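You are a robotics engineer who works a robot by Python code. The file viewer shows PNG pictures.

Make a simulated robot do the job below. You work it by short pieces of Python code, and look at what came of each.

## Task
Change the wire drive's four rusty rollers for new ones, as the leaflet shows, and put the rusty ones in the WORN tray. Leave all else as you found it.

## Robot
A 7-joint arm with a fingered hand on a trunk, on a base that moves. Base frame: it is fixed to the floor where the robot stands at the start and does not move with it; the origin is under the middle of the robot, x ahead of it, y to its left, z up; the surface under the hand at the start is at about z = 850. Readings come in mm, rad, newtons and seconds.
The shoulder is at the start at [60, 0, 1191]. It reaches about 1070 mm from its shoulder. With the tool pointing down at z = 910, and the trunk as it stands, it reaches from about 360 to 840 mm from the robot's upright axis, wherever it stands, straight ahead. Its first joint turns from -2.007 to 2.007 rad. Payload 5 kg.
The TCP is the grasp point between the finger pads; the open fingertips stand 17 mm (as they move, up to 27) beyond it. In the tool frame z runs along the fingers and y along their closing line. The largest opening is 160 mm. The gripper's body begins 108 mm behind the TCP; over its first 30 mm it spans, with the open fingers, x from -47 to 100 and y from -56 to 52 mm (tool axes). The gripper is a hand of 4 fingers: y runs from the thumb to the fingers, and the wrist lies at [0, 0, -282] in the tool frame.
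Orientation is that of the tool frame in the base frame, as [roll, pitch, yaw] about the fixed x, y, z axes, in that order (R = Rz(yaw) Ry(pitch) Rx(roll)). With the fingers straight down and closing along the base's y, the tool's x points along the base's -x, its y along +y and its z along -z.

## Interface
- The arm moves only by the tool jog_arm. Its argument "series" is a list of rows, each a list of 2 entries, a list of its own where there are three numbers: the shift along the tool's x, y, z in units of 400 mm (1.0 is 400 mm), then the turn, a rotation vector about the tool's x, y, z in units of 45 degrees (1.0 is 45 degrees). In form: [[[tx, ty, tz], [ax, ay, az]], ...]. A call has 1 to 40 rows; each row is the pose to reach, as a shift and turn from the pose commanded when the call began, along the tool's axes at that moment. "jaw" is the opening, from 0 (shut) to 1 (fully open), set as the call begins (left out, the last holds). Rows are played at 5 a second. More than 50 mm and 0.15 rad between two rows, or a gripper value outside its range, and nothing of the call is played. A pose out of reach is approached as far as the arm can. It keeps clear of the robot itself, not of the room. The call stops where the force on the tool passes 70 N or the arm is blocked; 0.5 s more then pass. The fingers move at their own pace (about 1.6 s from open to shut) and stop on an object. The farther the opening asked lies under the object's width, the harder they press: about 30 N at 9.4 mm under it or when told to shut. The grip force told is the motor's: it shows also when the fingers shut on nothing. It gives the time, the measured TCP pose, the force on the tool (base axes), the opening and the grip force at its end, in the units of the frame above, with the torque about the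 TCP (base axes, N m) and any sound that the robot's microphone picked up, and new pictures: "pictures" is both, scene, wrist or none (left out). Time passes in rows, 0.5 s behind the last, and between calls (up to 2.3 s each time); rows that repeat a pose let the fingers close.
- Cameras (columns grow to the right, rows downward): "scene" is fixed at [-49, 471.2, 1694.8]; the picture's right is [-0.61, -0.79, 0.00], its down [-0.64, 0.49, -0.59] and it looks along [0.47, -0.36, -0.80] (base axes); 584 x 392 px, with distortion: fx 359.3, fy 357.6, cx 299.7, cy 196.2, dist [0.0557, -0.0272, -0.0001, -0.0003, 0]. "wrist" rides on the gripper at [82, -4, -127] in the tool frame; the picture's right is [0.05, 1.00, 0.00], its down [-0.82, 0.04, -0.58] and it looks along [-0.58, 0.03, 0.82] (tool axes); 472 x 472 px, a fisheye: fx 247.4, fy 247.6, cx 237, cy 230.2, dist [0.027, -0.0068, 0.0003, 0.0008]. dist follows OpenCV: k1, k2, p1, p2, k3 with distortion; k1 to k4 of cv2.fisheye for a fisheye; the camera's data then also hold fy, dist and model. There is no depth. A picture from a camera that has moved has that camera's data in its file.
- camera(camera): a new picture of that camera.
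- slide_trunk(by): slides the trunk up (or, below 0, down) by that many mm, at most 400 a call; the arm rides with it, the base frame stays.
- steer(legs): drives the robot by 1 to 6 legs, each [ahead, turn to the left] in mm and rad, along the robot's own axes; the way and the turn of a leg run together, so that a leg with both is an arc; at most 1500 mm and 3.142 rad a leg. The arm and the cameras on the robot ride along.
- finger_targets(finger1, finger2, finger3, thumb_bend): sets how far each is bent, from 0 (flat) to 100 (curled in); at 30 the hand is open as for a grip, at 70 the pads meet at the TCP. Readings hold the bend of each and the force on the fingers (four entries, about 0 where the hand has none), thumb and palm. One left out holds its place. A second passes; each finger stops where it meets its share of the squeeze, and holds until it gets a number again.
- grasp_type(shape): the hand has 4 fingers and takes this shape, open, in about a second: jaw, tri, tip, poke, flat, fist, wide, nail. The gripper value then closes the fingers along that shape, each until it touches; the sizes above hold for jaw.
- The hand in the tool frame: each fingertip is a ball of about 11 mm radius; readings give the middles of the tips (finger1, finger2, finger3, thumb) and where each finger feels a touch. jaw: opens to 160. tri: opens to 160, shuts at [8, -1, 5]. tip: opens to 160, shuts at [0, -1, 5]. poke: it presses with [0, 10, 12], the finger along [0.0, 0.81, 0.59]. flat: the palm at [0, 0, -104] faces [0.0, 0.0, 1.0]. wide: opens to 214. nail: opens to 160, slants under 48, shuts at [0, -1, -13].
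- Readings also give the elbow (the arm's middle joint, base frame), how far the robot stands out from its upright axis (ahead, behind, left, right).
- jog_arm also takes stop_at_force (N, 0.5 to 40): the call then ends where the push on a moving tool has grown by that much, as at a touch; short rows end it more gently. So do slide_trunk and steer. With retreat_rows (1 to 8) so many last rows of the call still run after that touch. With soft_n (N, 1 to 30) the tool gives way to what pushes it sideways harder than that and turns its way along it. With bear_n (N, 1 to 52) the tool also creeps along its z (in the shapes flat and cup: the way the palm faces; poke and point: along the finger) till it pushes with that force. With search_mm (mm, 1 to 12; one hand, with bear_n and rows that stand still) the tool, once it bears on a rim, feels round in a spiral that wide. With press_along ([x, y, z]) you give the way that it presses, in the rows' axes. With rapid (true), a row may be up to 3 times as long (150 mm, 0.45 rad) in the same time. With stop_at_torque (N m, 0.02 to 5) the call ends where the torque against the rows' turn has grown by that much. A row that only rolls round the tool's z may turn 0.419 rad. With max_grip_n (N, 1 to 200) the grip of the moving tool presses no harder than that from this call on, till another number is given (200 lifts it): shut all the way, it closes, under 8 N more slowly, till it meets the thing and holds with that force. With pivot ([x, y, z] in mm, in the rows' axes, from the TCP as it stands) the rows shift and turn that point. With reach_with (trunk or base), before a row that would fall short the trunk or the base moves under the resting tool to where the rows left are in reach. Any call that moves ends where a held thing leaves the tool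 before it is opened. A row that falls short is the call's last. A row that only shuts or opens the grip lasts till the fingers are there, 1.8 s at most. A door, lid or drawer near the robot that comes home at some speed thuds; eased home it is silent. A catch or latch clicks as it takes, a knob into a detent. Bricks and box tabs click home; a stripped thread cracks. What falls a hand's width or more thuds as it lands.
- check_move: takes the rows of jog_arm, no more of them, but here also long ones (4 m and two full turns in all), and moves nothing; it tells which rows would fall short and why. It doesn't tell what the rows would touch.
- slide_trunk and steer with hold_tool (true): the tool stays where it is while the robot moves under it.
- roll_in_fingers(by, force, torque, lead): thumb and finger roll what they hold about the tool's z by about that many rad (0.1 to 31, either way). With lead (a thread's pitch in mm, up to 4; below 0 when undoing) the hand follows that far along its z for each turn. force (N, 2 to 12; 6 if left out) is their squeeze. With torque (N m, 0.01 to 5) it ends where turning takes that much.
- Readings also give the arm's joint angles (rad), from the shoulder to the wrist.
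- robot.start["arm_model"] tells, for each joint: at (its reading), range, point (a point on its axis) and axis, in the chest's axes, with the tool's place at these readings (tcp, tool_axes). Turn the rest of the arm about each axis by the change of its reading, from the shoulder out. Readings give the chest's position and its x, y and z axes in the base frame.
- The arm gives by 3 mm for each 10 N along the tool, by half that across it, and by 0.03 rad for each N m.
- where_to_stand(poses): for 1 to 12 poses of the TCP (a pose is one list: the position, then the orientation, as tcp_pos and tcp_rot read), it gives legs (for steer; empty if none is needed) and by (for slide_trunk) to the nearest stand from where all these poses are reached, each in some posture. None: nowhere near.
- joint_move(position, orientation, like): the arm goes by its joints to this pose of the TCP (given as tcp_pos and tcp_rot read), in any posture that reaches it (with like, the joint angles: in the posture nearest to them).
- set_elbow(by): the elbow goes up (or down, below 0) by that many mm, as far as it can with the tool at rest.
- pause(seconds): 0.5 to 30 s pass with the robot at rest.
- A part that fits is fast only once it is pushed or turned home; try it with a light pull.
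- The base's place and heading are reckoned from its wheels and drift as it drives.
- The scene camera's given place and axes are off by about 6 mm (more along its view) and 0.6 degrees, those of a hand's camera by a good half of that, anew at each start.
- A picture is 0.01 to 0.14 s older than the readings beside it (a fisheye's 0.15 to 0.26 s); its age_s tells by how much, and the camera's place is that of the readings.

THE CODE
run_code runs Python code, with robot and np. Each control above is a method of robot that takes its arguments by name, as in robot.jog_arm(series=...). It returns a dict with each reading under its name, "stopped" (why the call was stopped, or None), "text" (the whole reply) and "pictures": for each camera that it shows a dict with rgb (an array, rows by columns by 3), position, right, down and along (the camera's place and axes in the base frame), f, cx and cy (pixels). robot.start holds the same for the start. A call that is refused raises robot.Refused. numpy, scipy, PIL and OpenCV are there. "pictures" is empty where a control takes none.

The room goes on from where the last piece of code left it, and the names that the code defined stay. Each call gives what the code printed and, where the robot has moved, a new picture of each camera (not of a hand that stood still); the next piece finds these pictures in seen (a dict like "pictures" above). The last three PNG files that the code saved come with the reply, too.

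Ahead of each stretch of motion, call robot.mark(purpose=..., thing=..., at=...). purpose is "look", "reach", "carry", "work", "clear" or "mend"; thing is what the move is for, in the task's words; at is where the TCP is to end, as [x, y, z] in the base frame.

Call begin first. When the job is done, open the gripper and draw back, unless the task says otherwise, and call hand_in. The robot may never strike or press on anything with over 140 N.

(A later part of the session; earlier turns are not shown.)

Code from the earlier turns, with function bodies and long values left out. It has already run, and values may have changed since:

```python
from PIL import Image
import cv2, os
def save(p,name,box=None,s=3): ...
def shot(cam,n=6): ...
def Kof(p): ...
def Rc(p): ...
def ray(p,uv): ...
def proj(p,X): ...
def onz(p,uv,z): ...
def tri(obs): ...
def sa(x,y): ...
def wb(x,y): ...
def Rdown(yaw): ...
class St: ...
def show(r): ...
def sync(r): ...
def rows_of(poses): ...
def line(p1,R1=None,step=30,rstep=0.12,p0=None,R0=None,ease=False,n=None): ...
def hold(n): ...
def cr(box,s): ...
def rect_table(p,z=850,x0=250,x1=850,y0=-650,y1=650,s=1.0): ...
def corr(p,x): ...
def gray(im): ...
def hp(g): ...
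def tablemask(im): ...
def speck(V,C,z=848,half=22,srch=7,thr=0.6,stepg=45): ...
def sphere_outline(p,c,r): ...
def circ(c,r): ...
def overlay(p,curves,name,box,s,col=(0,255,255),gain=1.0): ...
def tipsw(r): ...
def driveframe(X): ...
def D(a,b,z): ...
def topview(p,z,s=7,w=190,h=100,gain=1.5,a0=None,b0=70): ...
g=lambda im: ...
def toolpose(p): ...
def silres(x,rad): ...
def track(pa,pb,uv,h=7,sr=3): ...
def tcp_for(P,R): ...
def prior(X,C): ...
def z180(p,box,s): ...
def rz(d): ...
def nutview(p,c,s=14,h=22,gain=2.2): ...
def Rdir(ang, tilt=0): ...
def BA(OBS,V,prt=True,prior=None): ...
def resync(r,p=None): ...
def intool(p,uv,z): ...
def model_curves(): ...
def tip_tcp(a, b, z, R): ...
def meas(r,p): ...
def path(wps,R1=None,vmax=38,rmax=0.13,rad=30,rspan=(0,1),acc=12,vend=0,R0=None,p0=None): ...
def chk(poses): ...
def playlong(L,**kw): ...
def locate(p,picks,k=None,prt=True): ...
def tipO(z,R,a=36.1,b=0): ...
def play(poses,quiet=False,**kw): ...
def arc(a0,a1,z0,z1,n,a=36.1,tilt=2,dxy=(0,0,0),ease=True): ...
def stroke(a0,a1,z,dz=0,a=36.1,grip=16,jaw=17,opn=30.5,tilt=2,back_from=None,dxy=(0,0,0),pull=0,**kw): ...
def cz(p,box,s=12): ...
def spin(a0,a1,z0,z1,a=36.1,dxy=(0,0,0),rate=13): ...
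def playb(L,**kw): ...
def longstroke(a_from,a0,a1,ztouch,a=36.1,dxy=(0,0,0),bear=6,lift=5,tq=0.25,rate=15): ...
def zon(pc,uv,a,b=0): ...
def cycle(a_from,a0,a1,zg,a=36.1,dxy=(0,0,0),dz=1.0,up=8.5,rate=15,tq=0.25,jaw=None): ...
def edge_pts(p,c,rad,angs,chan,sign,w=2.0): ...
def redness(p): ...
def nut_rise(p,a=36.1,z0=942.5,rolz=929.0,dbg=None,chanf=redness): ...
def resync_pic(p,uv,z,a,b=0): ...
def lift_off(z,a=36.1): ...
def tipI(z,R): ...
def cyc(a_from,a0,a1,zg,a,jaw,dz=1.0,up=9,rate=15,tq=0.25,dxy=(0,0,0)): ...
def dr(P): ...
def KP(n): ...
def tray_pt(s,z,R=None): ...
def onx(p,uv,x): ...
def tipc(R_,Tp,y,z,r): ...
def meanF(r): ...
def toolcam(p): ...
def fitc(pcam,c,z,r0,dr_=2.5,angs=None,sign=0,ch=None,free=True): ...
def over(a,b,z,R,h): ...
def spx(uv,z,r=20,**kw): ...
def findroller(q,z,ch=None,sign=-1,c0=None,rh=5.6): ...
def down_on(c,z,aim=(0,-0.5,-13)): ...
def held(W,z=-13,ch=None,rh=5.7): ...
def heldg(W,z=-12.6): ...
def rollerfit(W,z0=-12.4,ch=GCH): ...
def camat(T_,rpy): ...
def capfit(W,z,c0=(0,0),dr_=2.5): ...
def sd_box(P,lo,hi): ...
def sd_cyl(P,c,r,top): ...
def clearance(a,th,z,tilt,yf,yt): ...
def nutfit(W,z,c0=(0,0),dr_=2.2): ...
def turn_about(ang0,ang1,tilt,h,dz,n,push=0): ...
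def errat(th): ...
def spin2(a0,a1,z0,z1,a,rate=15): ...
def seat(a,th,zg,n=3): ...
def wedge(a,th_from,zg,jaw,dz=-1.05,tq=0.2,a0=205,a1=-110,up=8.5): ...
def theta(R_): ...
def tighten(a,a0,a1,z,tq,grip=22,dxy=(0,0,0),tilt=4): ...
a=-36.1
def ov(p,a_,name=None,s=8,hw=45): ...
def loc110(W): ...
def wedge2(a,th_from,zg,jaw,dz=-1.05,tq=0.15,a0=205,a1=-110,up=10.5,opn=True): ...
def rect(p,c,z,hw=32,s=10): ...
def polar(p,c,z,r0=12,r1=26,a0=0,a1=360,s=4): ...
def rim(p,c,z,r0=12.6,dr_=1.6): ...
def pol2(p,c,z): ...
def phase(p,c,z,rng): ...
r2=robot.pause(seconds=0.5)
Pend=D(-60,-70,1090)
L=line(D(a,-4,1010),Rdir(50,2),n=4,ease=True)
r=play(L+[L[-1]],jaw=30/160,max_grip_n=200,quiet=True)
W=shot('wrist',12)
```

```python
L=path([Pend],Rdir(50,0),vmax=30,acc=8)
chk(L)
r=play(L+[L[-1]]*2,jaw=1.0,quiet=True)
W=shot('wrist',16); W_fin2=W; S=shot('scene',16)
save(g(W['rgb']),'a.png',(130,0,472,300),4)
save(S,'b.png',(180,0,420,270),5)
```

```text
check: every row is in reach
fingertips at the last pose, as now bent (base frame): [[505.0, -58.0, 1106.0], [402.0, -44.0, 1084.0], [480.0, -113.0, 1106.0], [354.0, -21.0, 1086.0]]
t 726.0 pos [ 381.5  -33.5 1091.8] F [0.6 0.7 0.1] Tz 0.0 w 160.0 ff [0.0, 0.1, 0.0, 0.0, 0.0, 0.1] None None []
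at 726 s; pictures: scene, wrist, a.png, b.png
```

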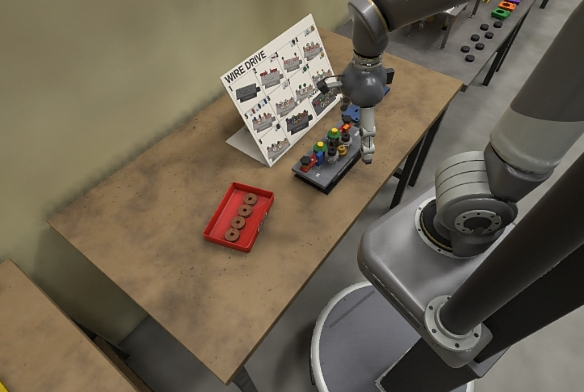

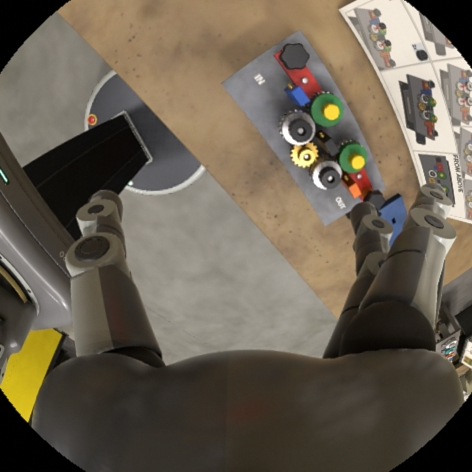

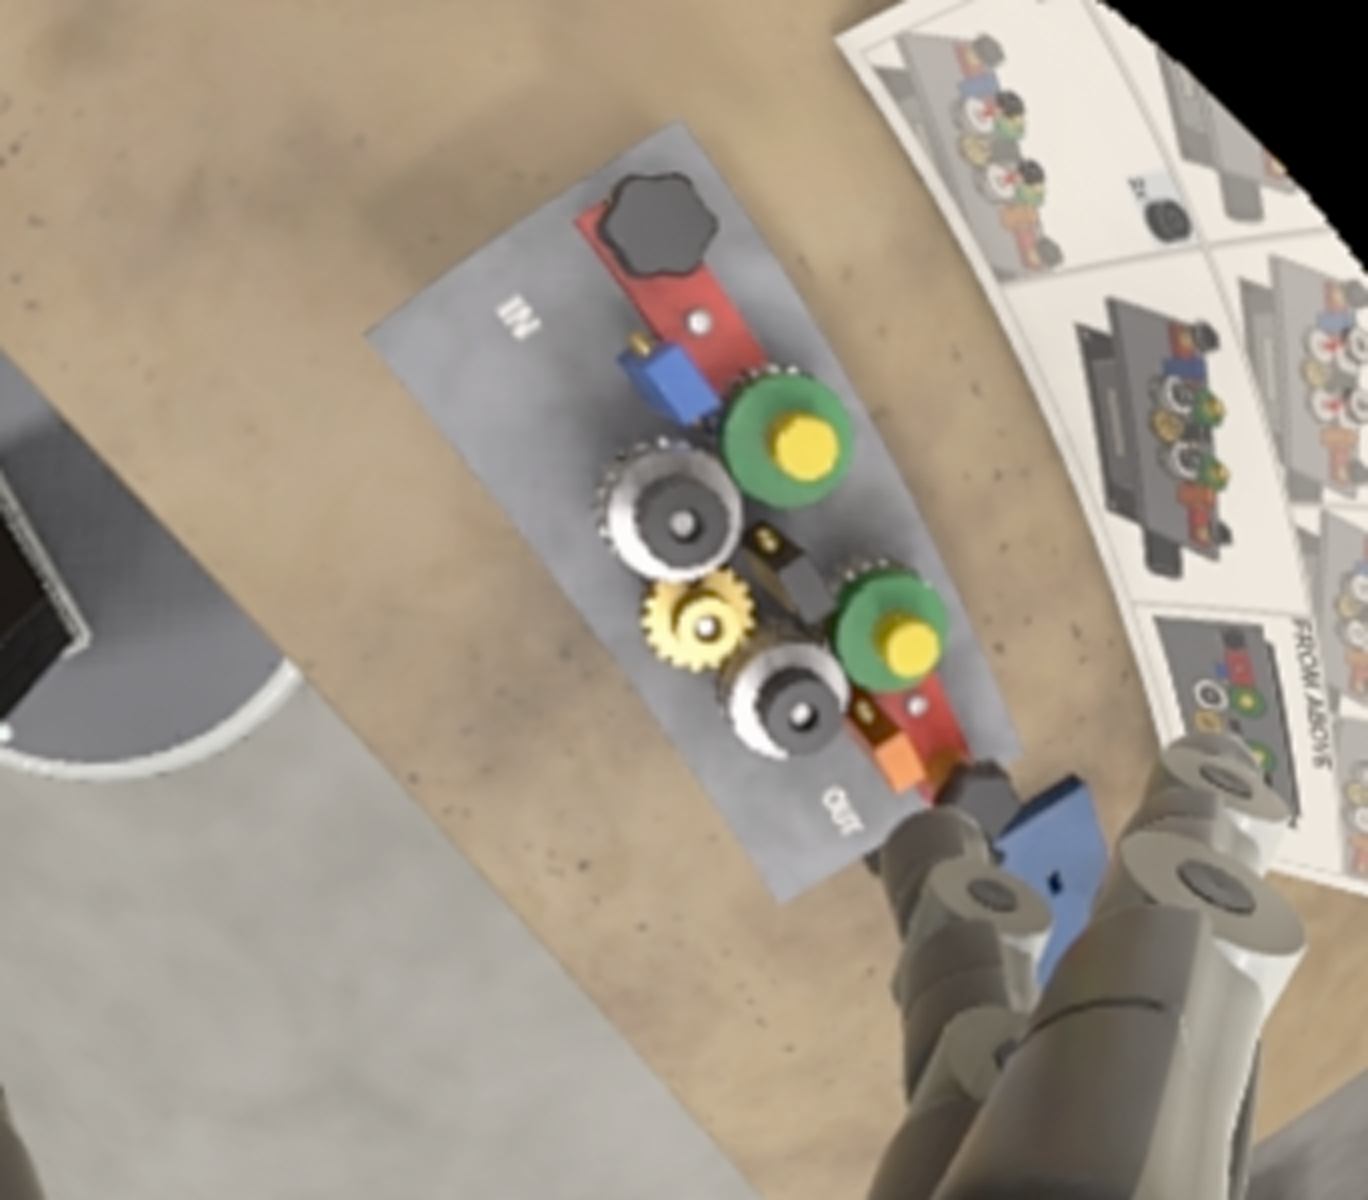

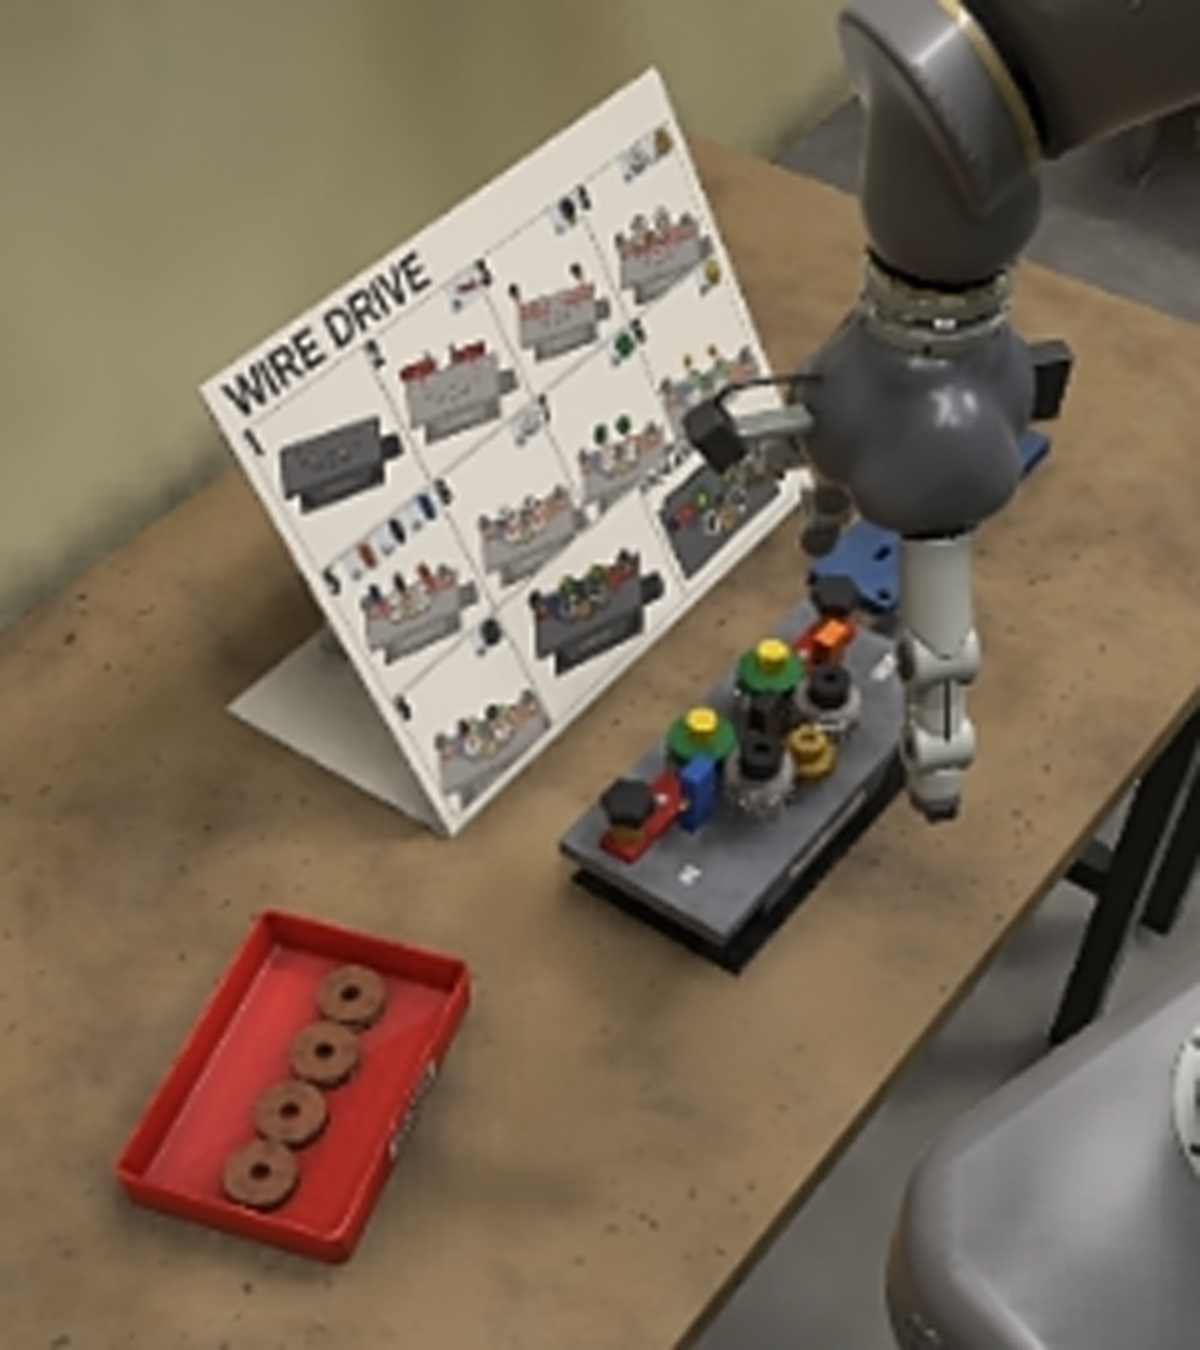

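```python
S0=robot.start['pictures']['scene']
b=(180,0,440,270)
im=np.hstack([cv2.resize(p['rgb'][b[1]:b[3],b[0]:b[2]],None,fx=3,fy=3,interpolation=cv2.INTER_CUBIC) for p in(S0,S)])
Image.fromarray(im).save('a.png')
b=(285,110,380,200)
im=np.hstack([cv2.resize(p['rgb'][b[1]:b[3],b[0]:b[2]],None,fx=8,fy=8,interpolation=cv2.INTER_CUBIC) for p in(S0,S)])
Image.fromarray(g(im)).save('b.png')
```

```text
at 726 s; pictures: a.png, b.png
```

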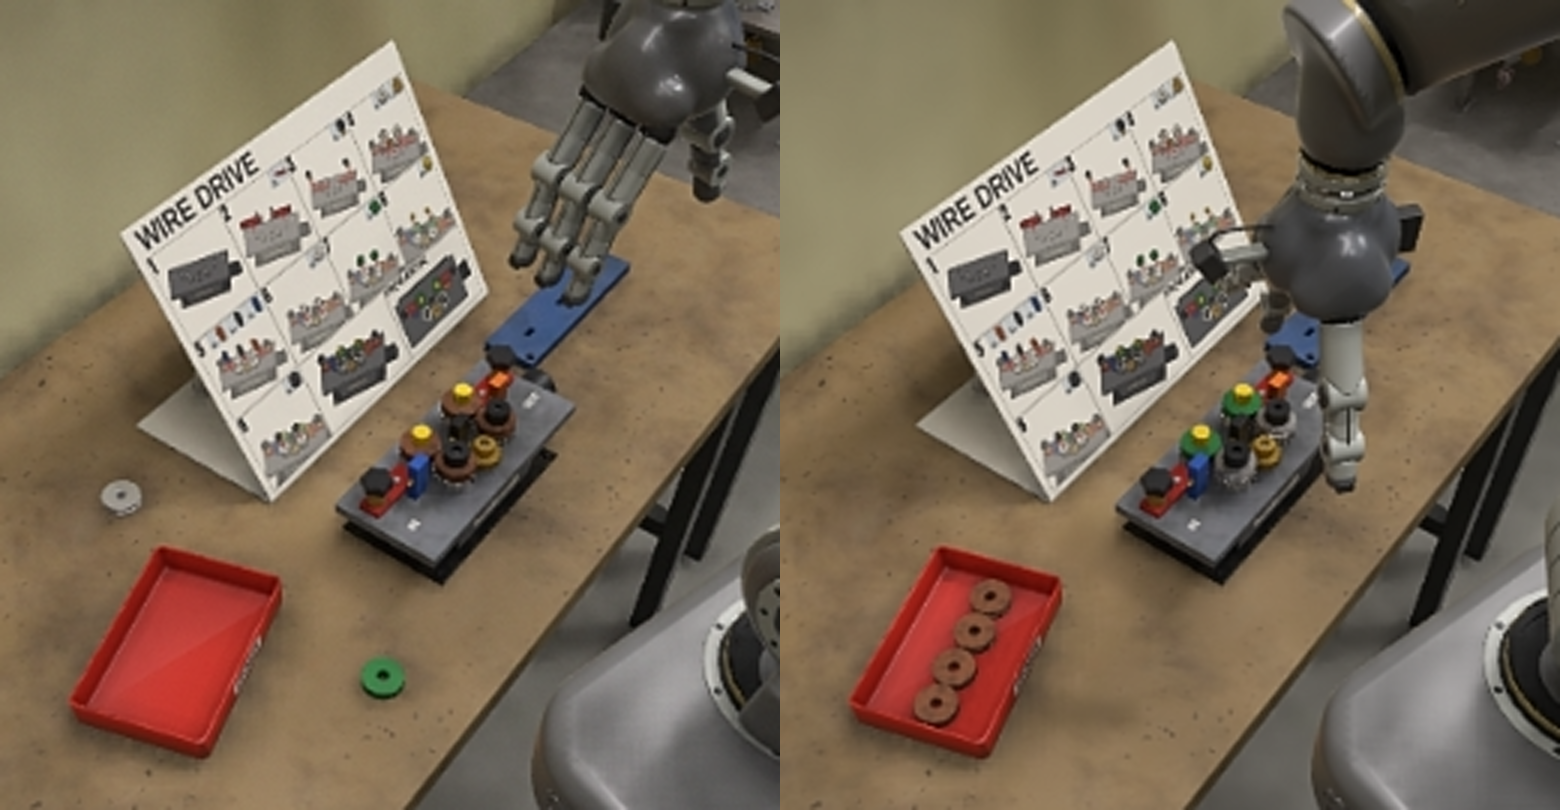

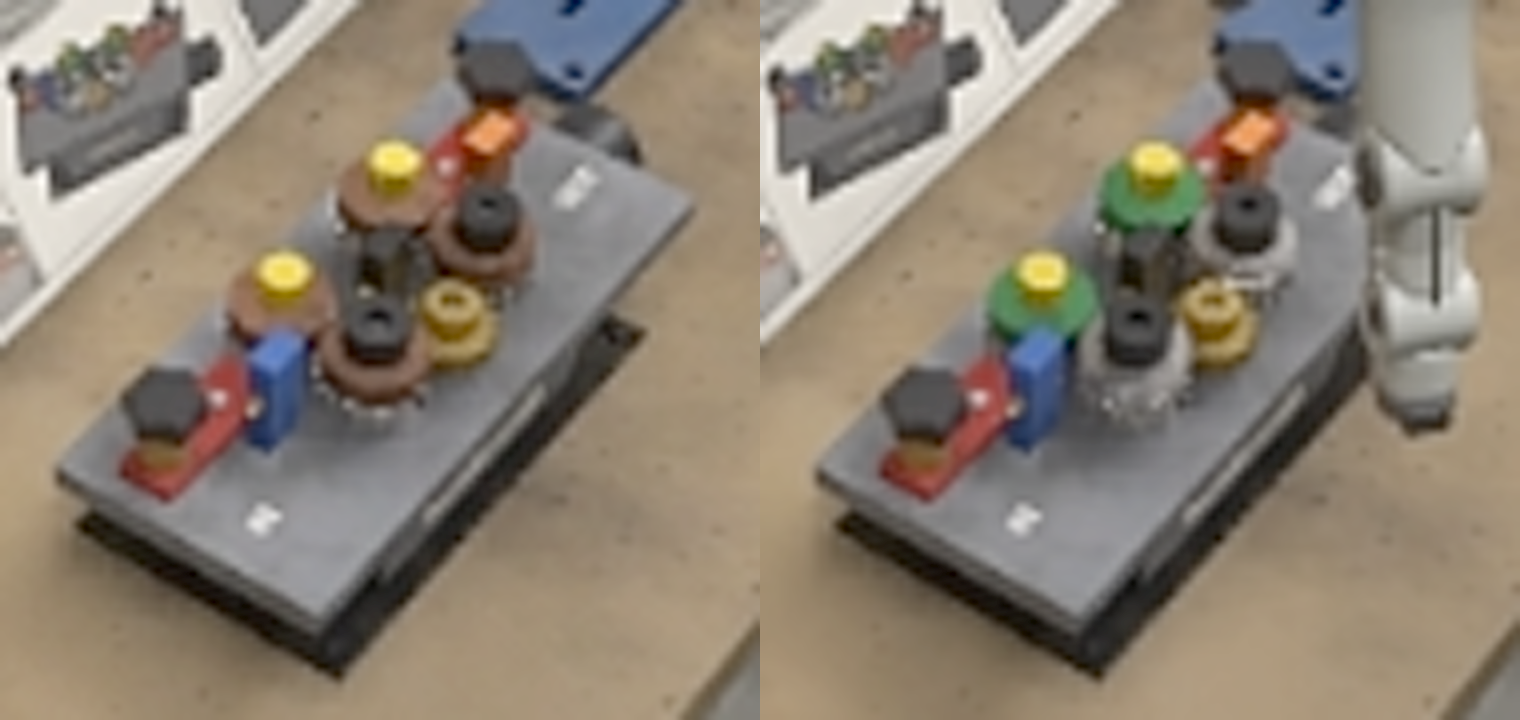

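Request:
hand_in()

```text
Handed in.
```

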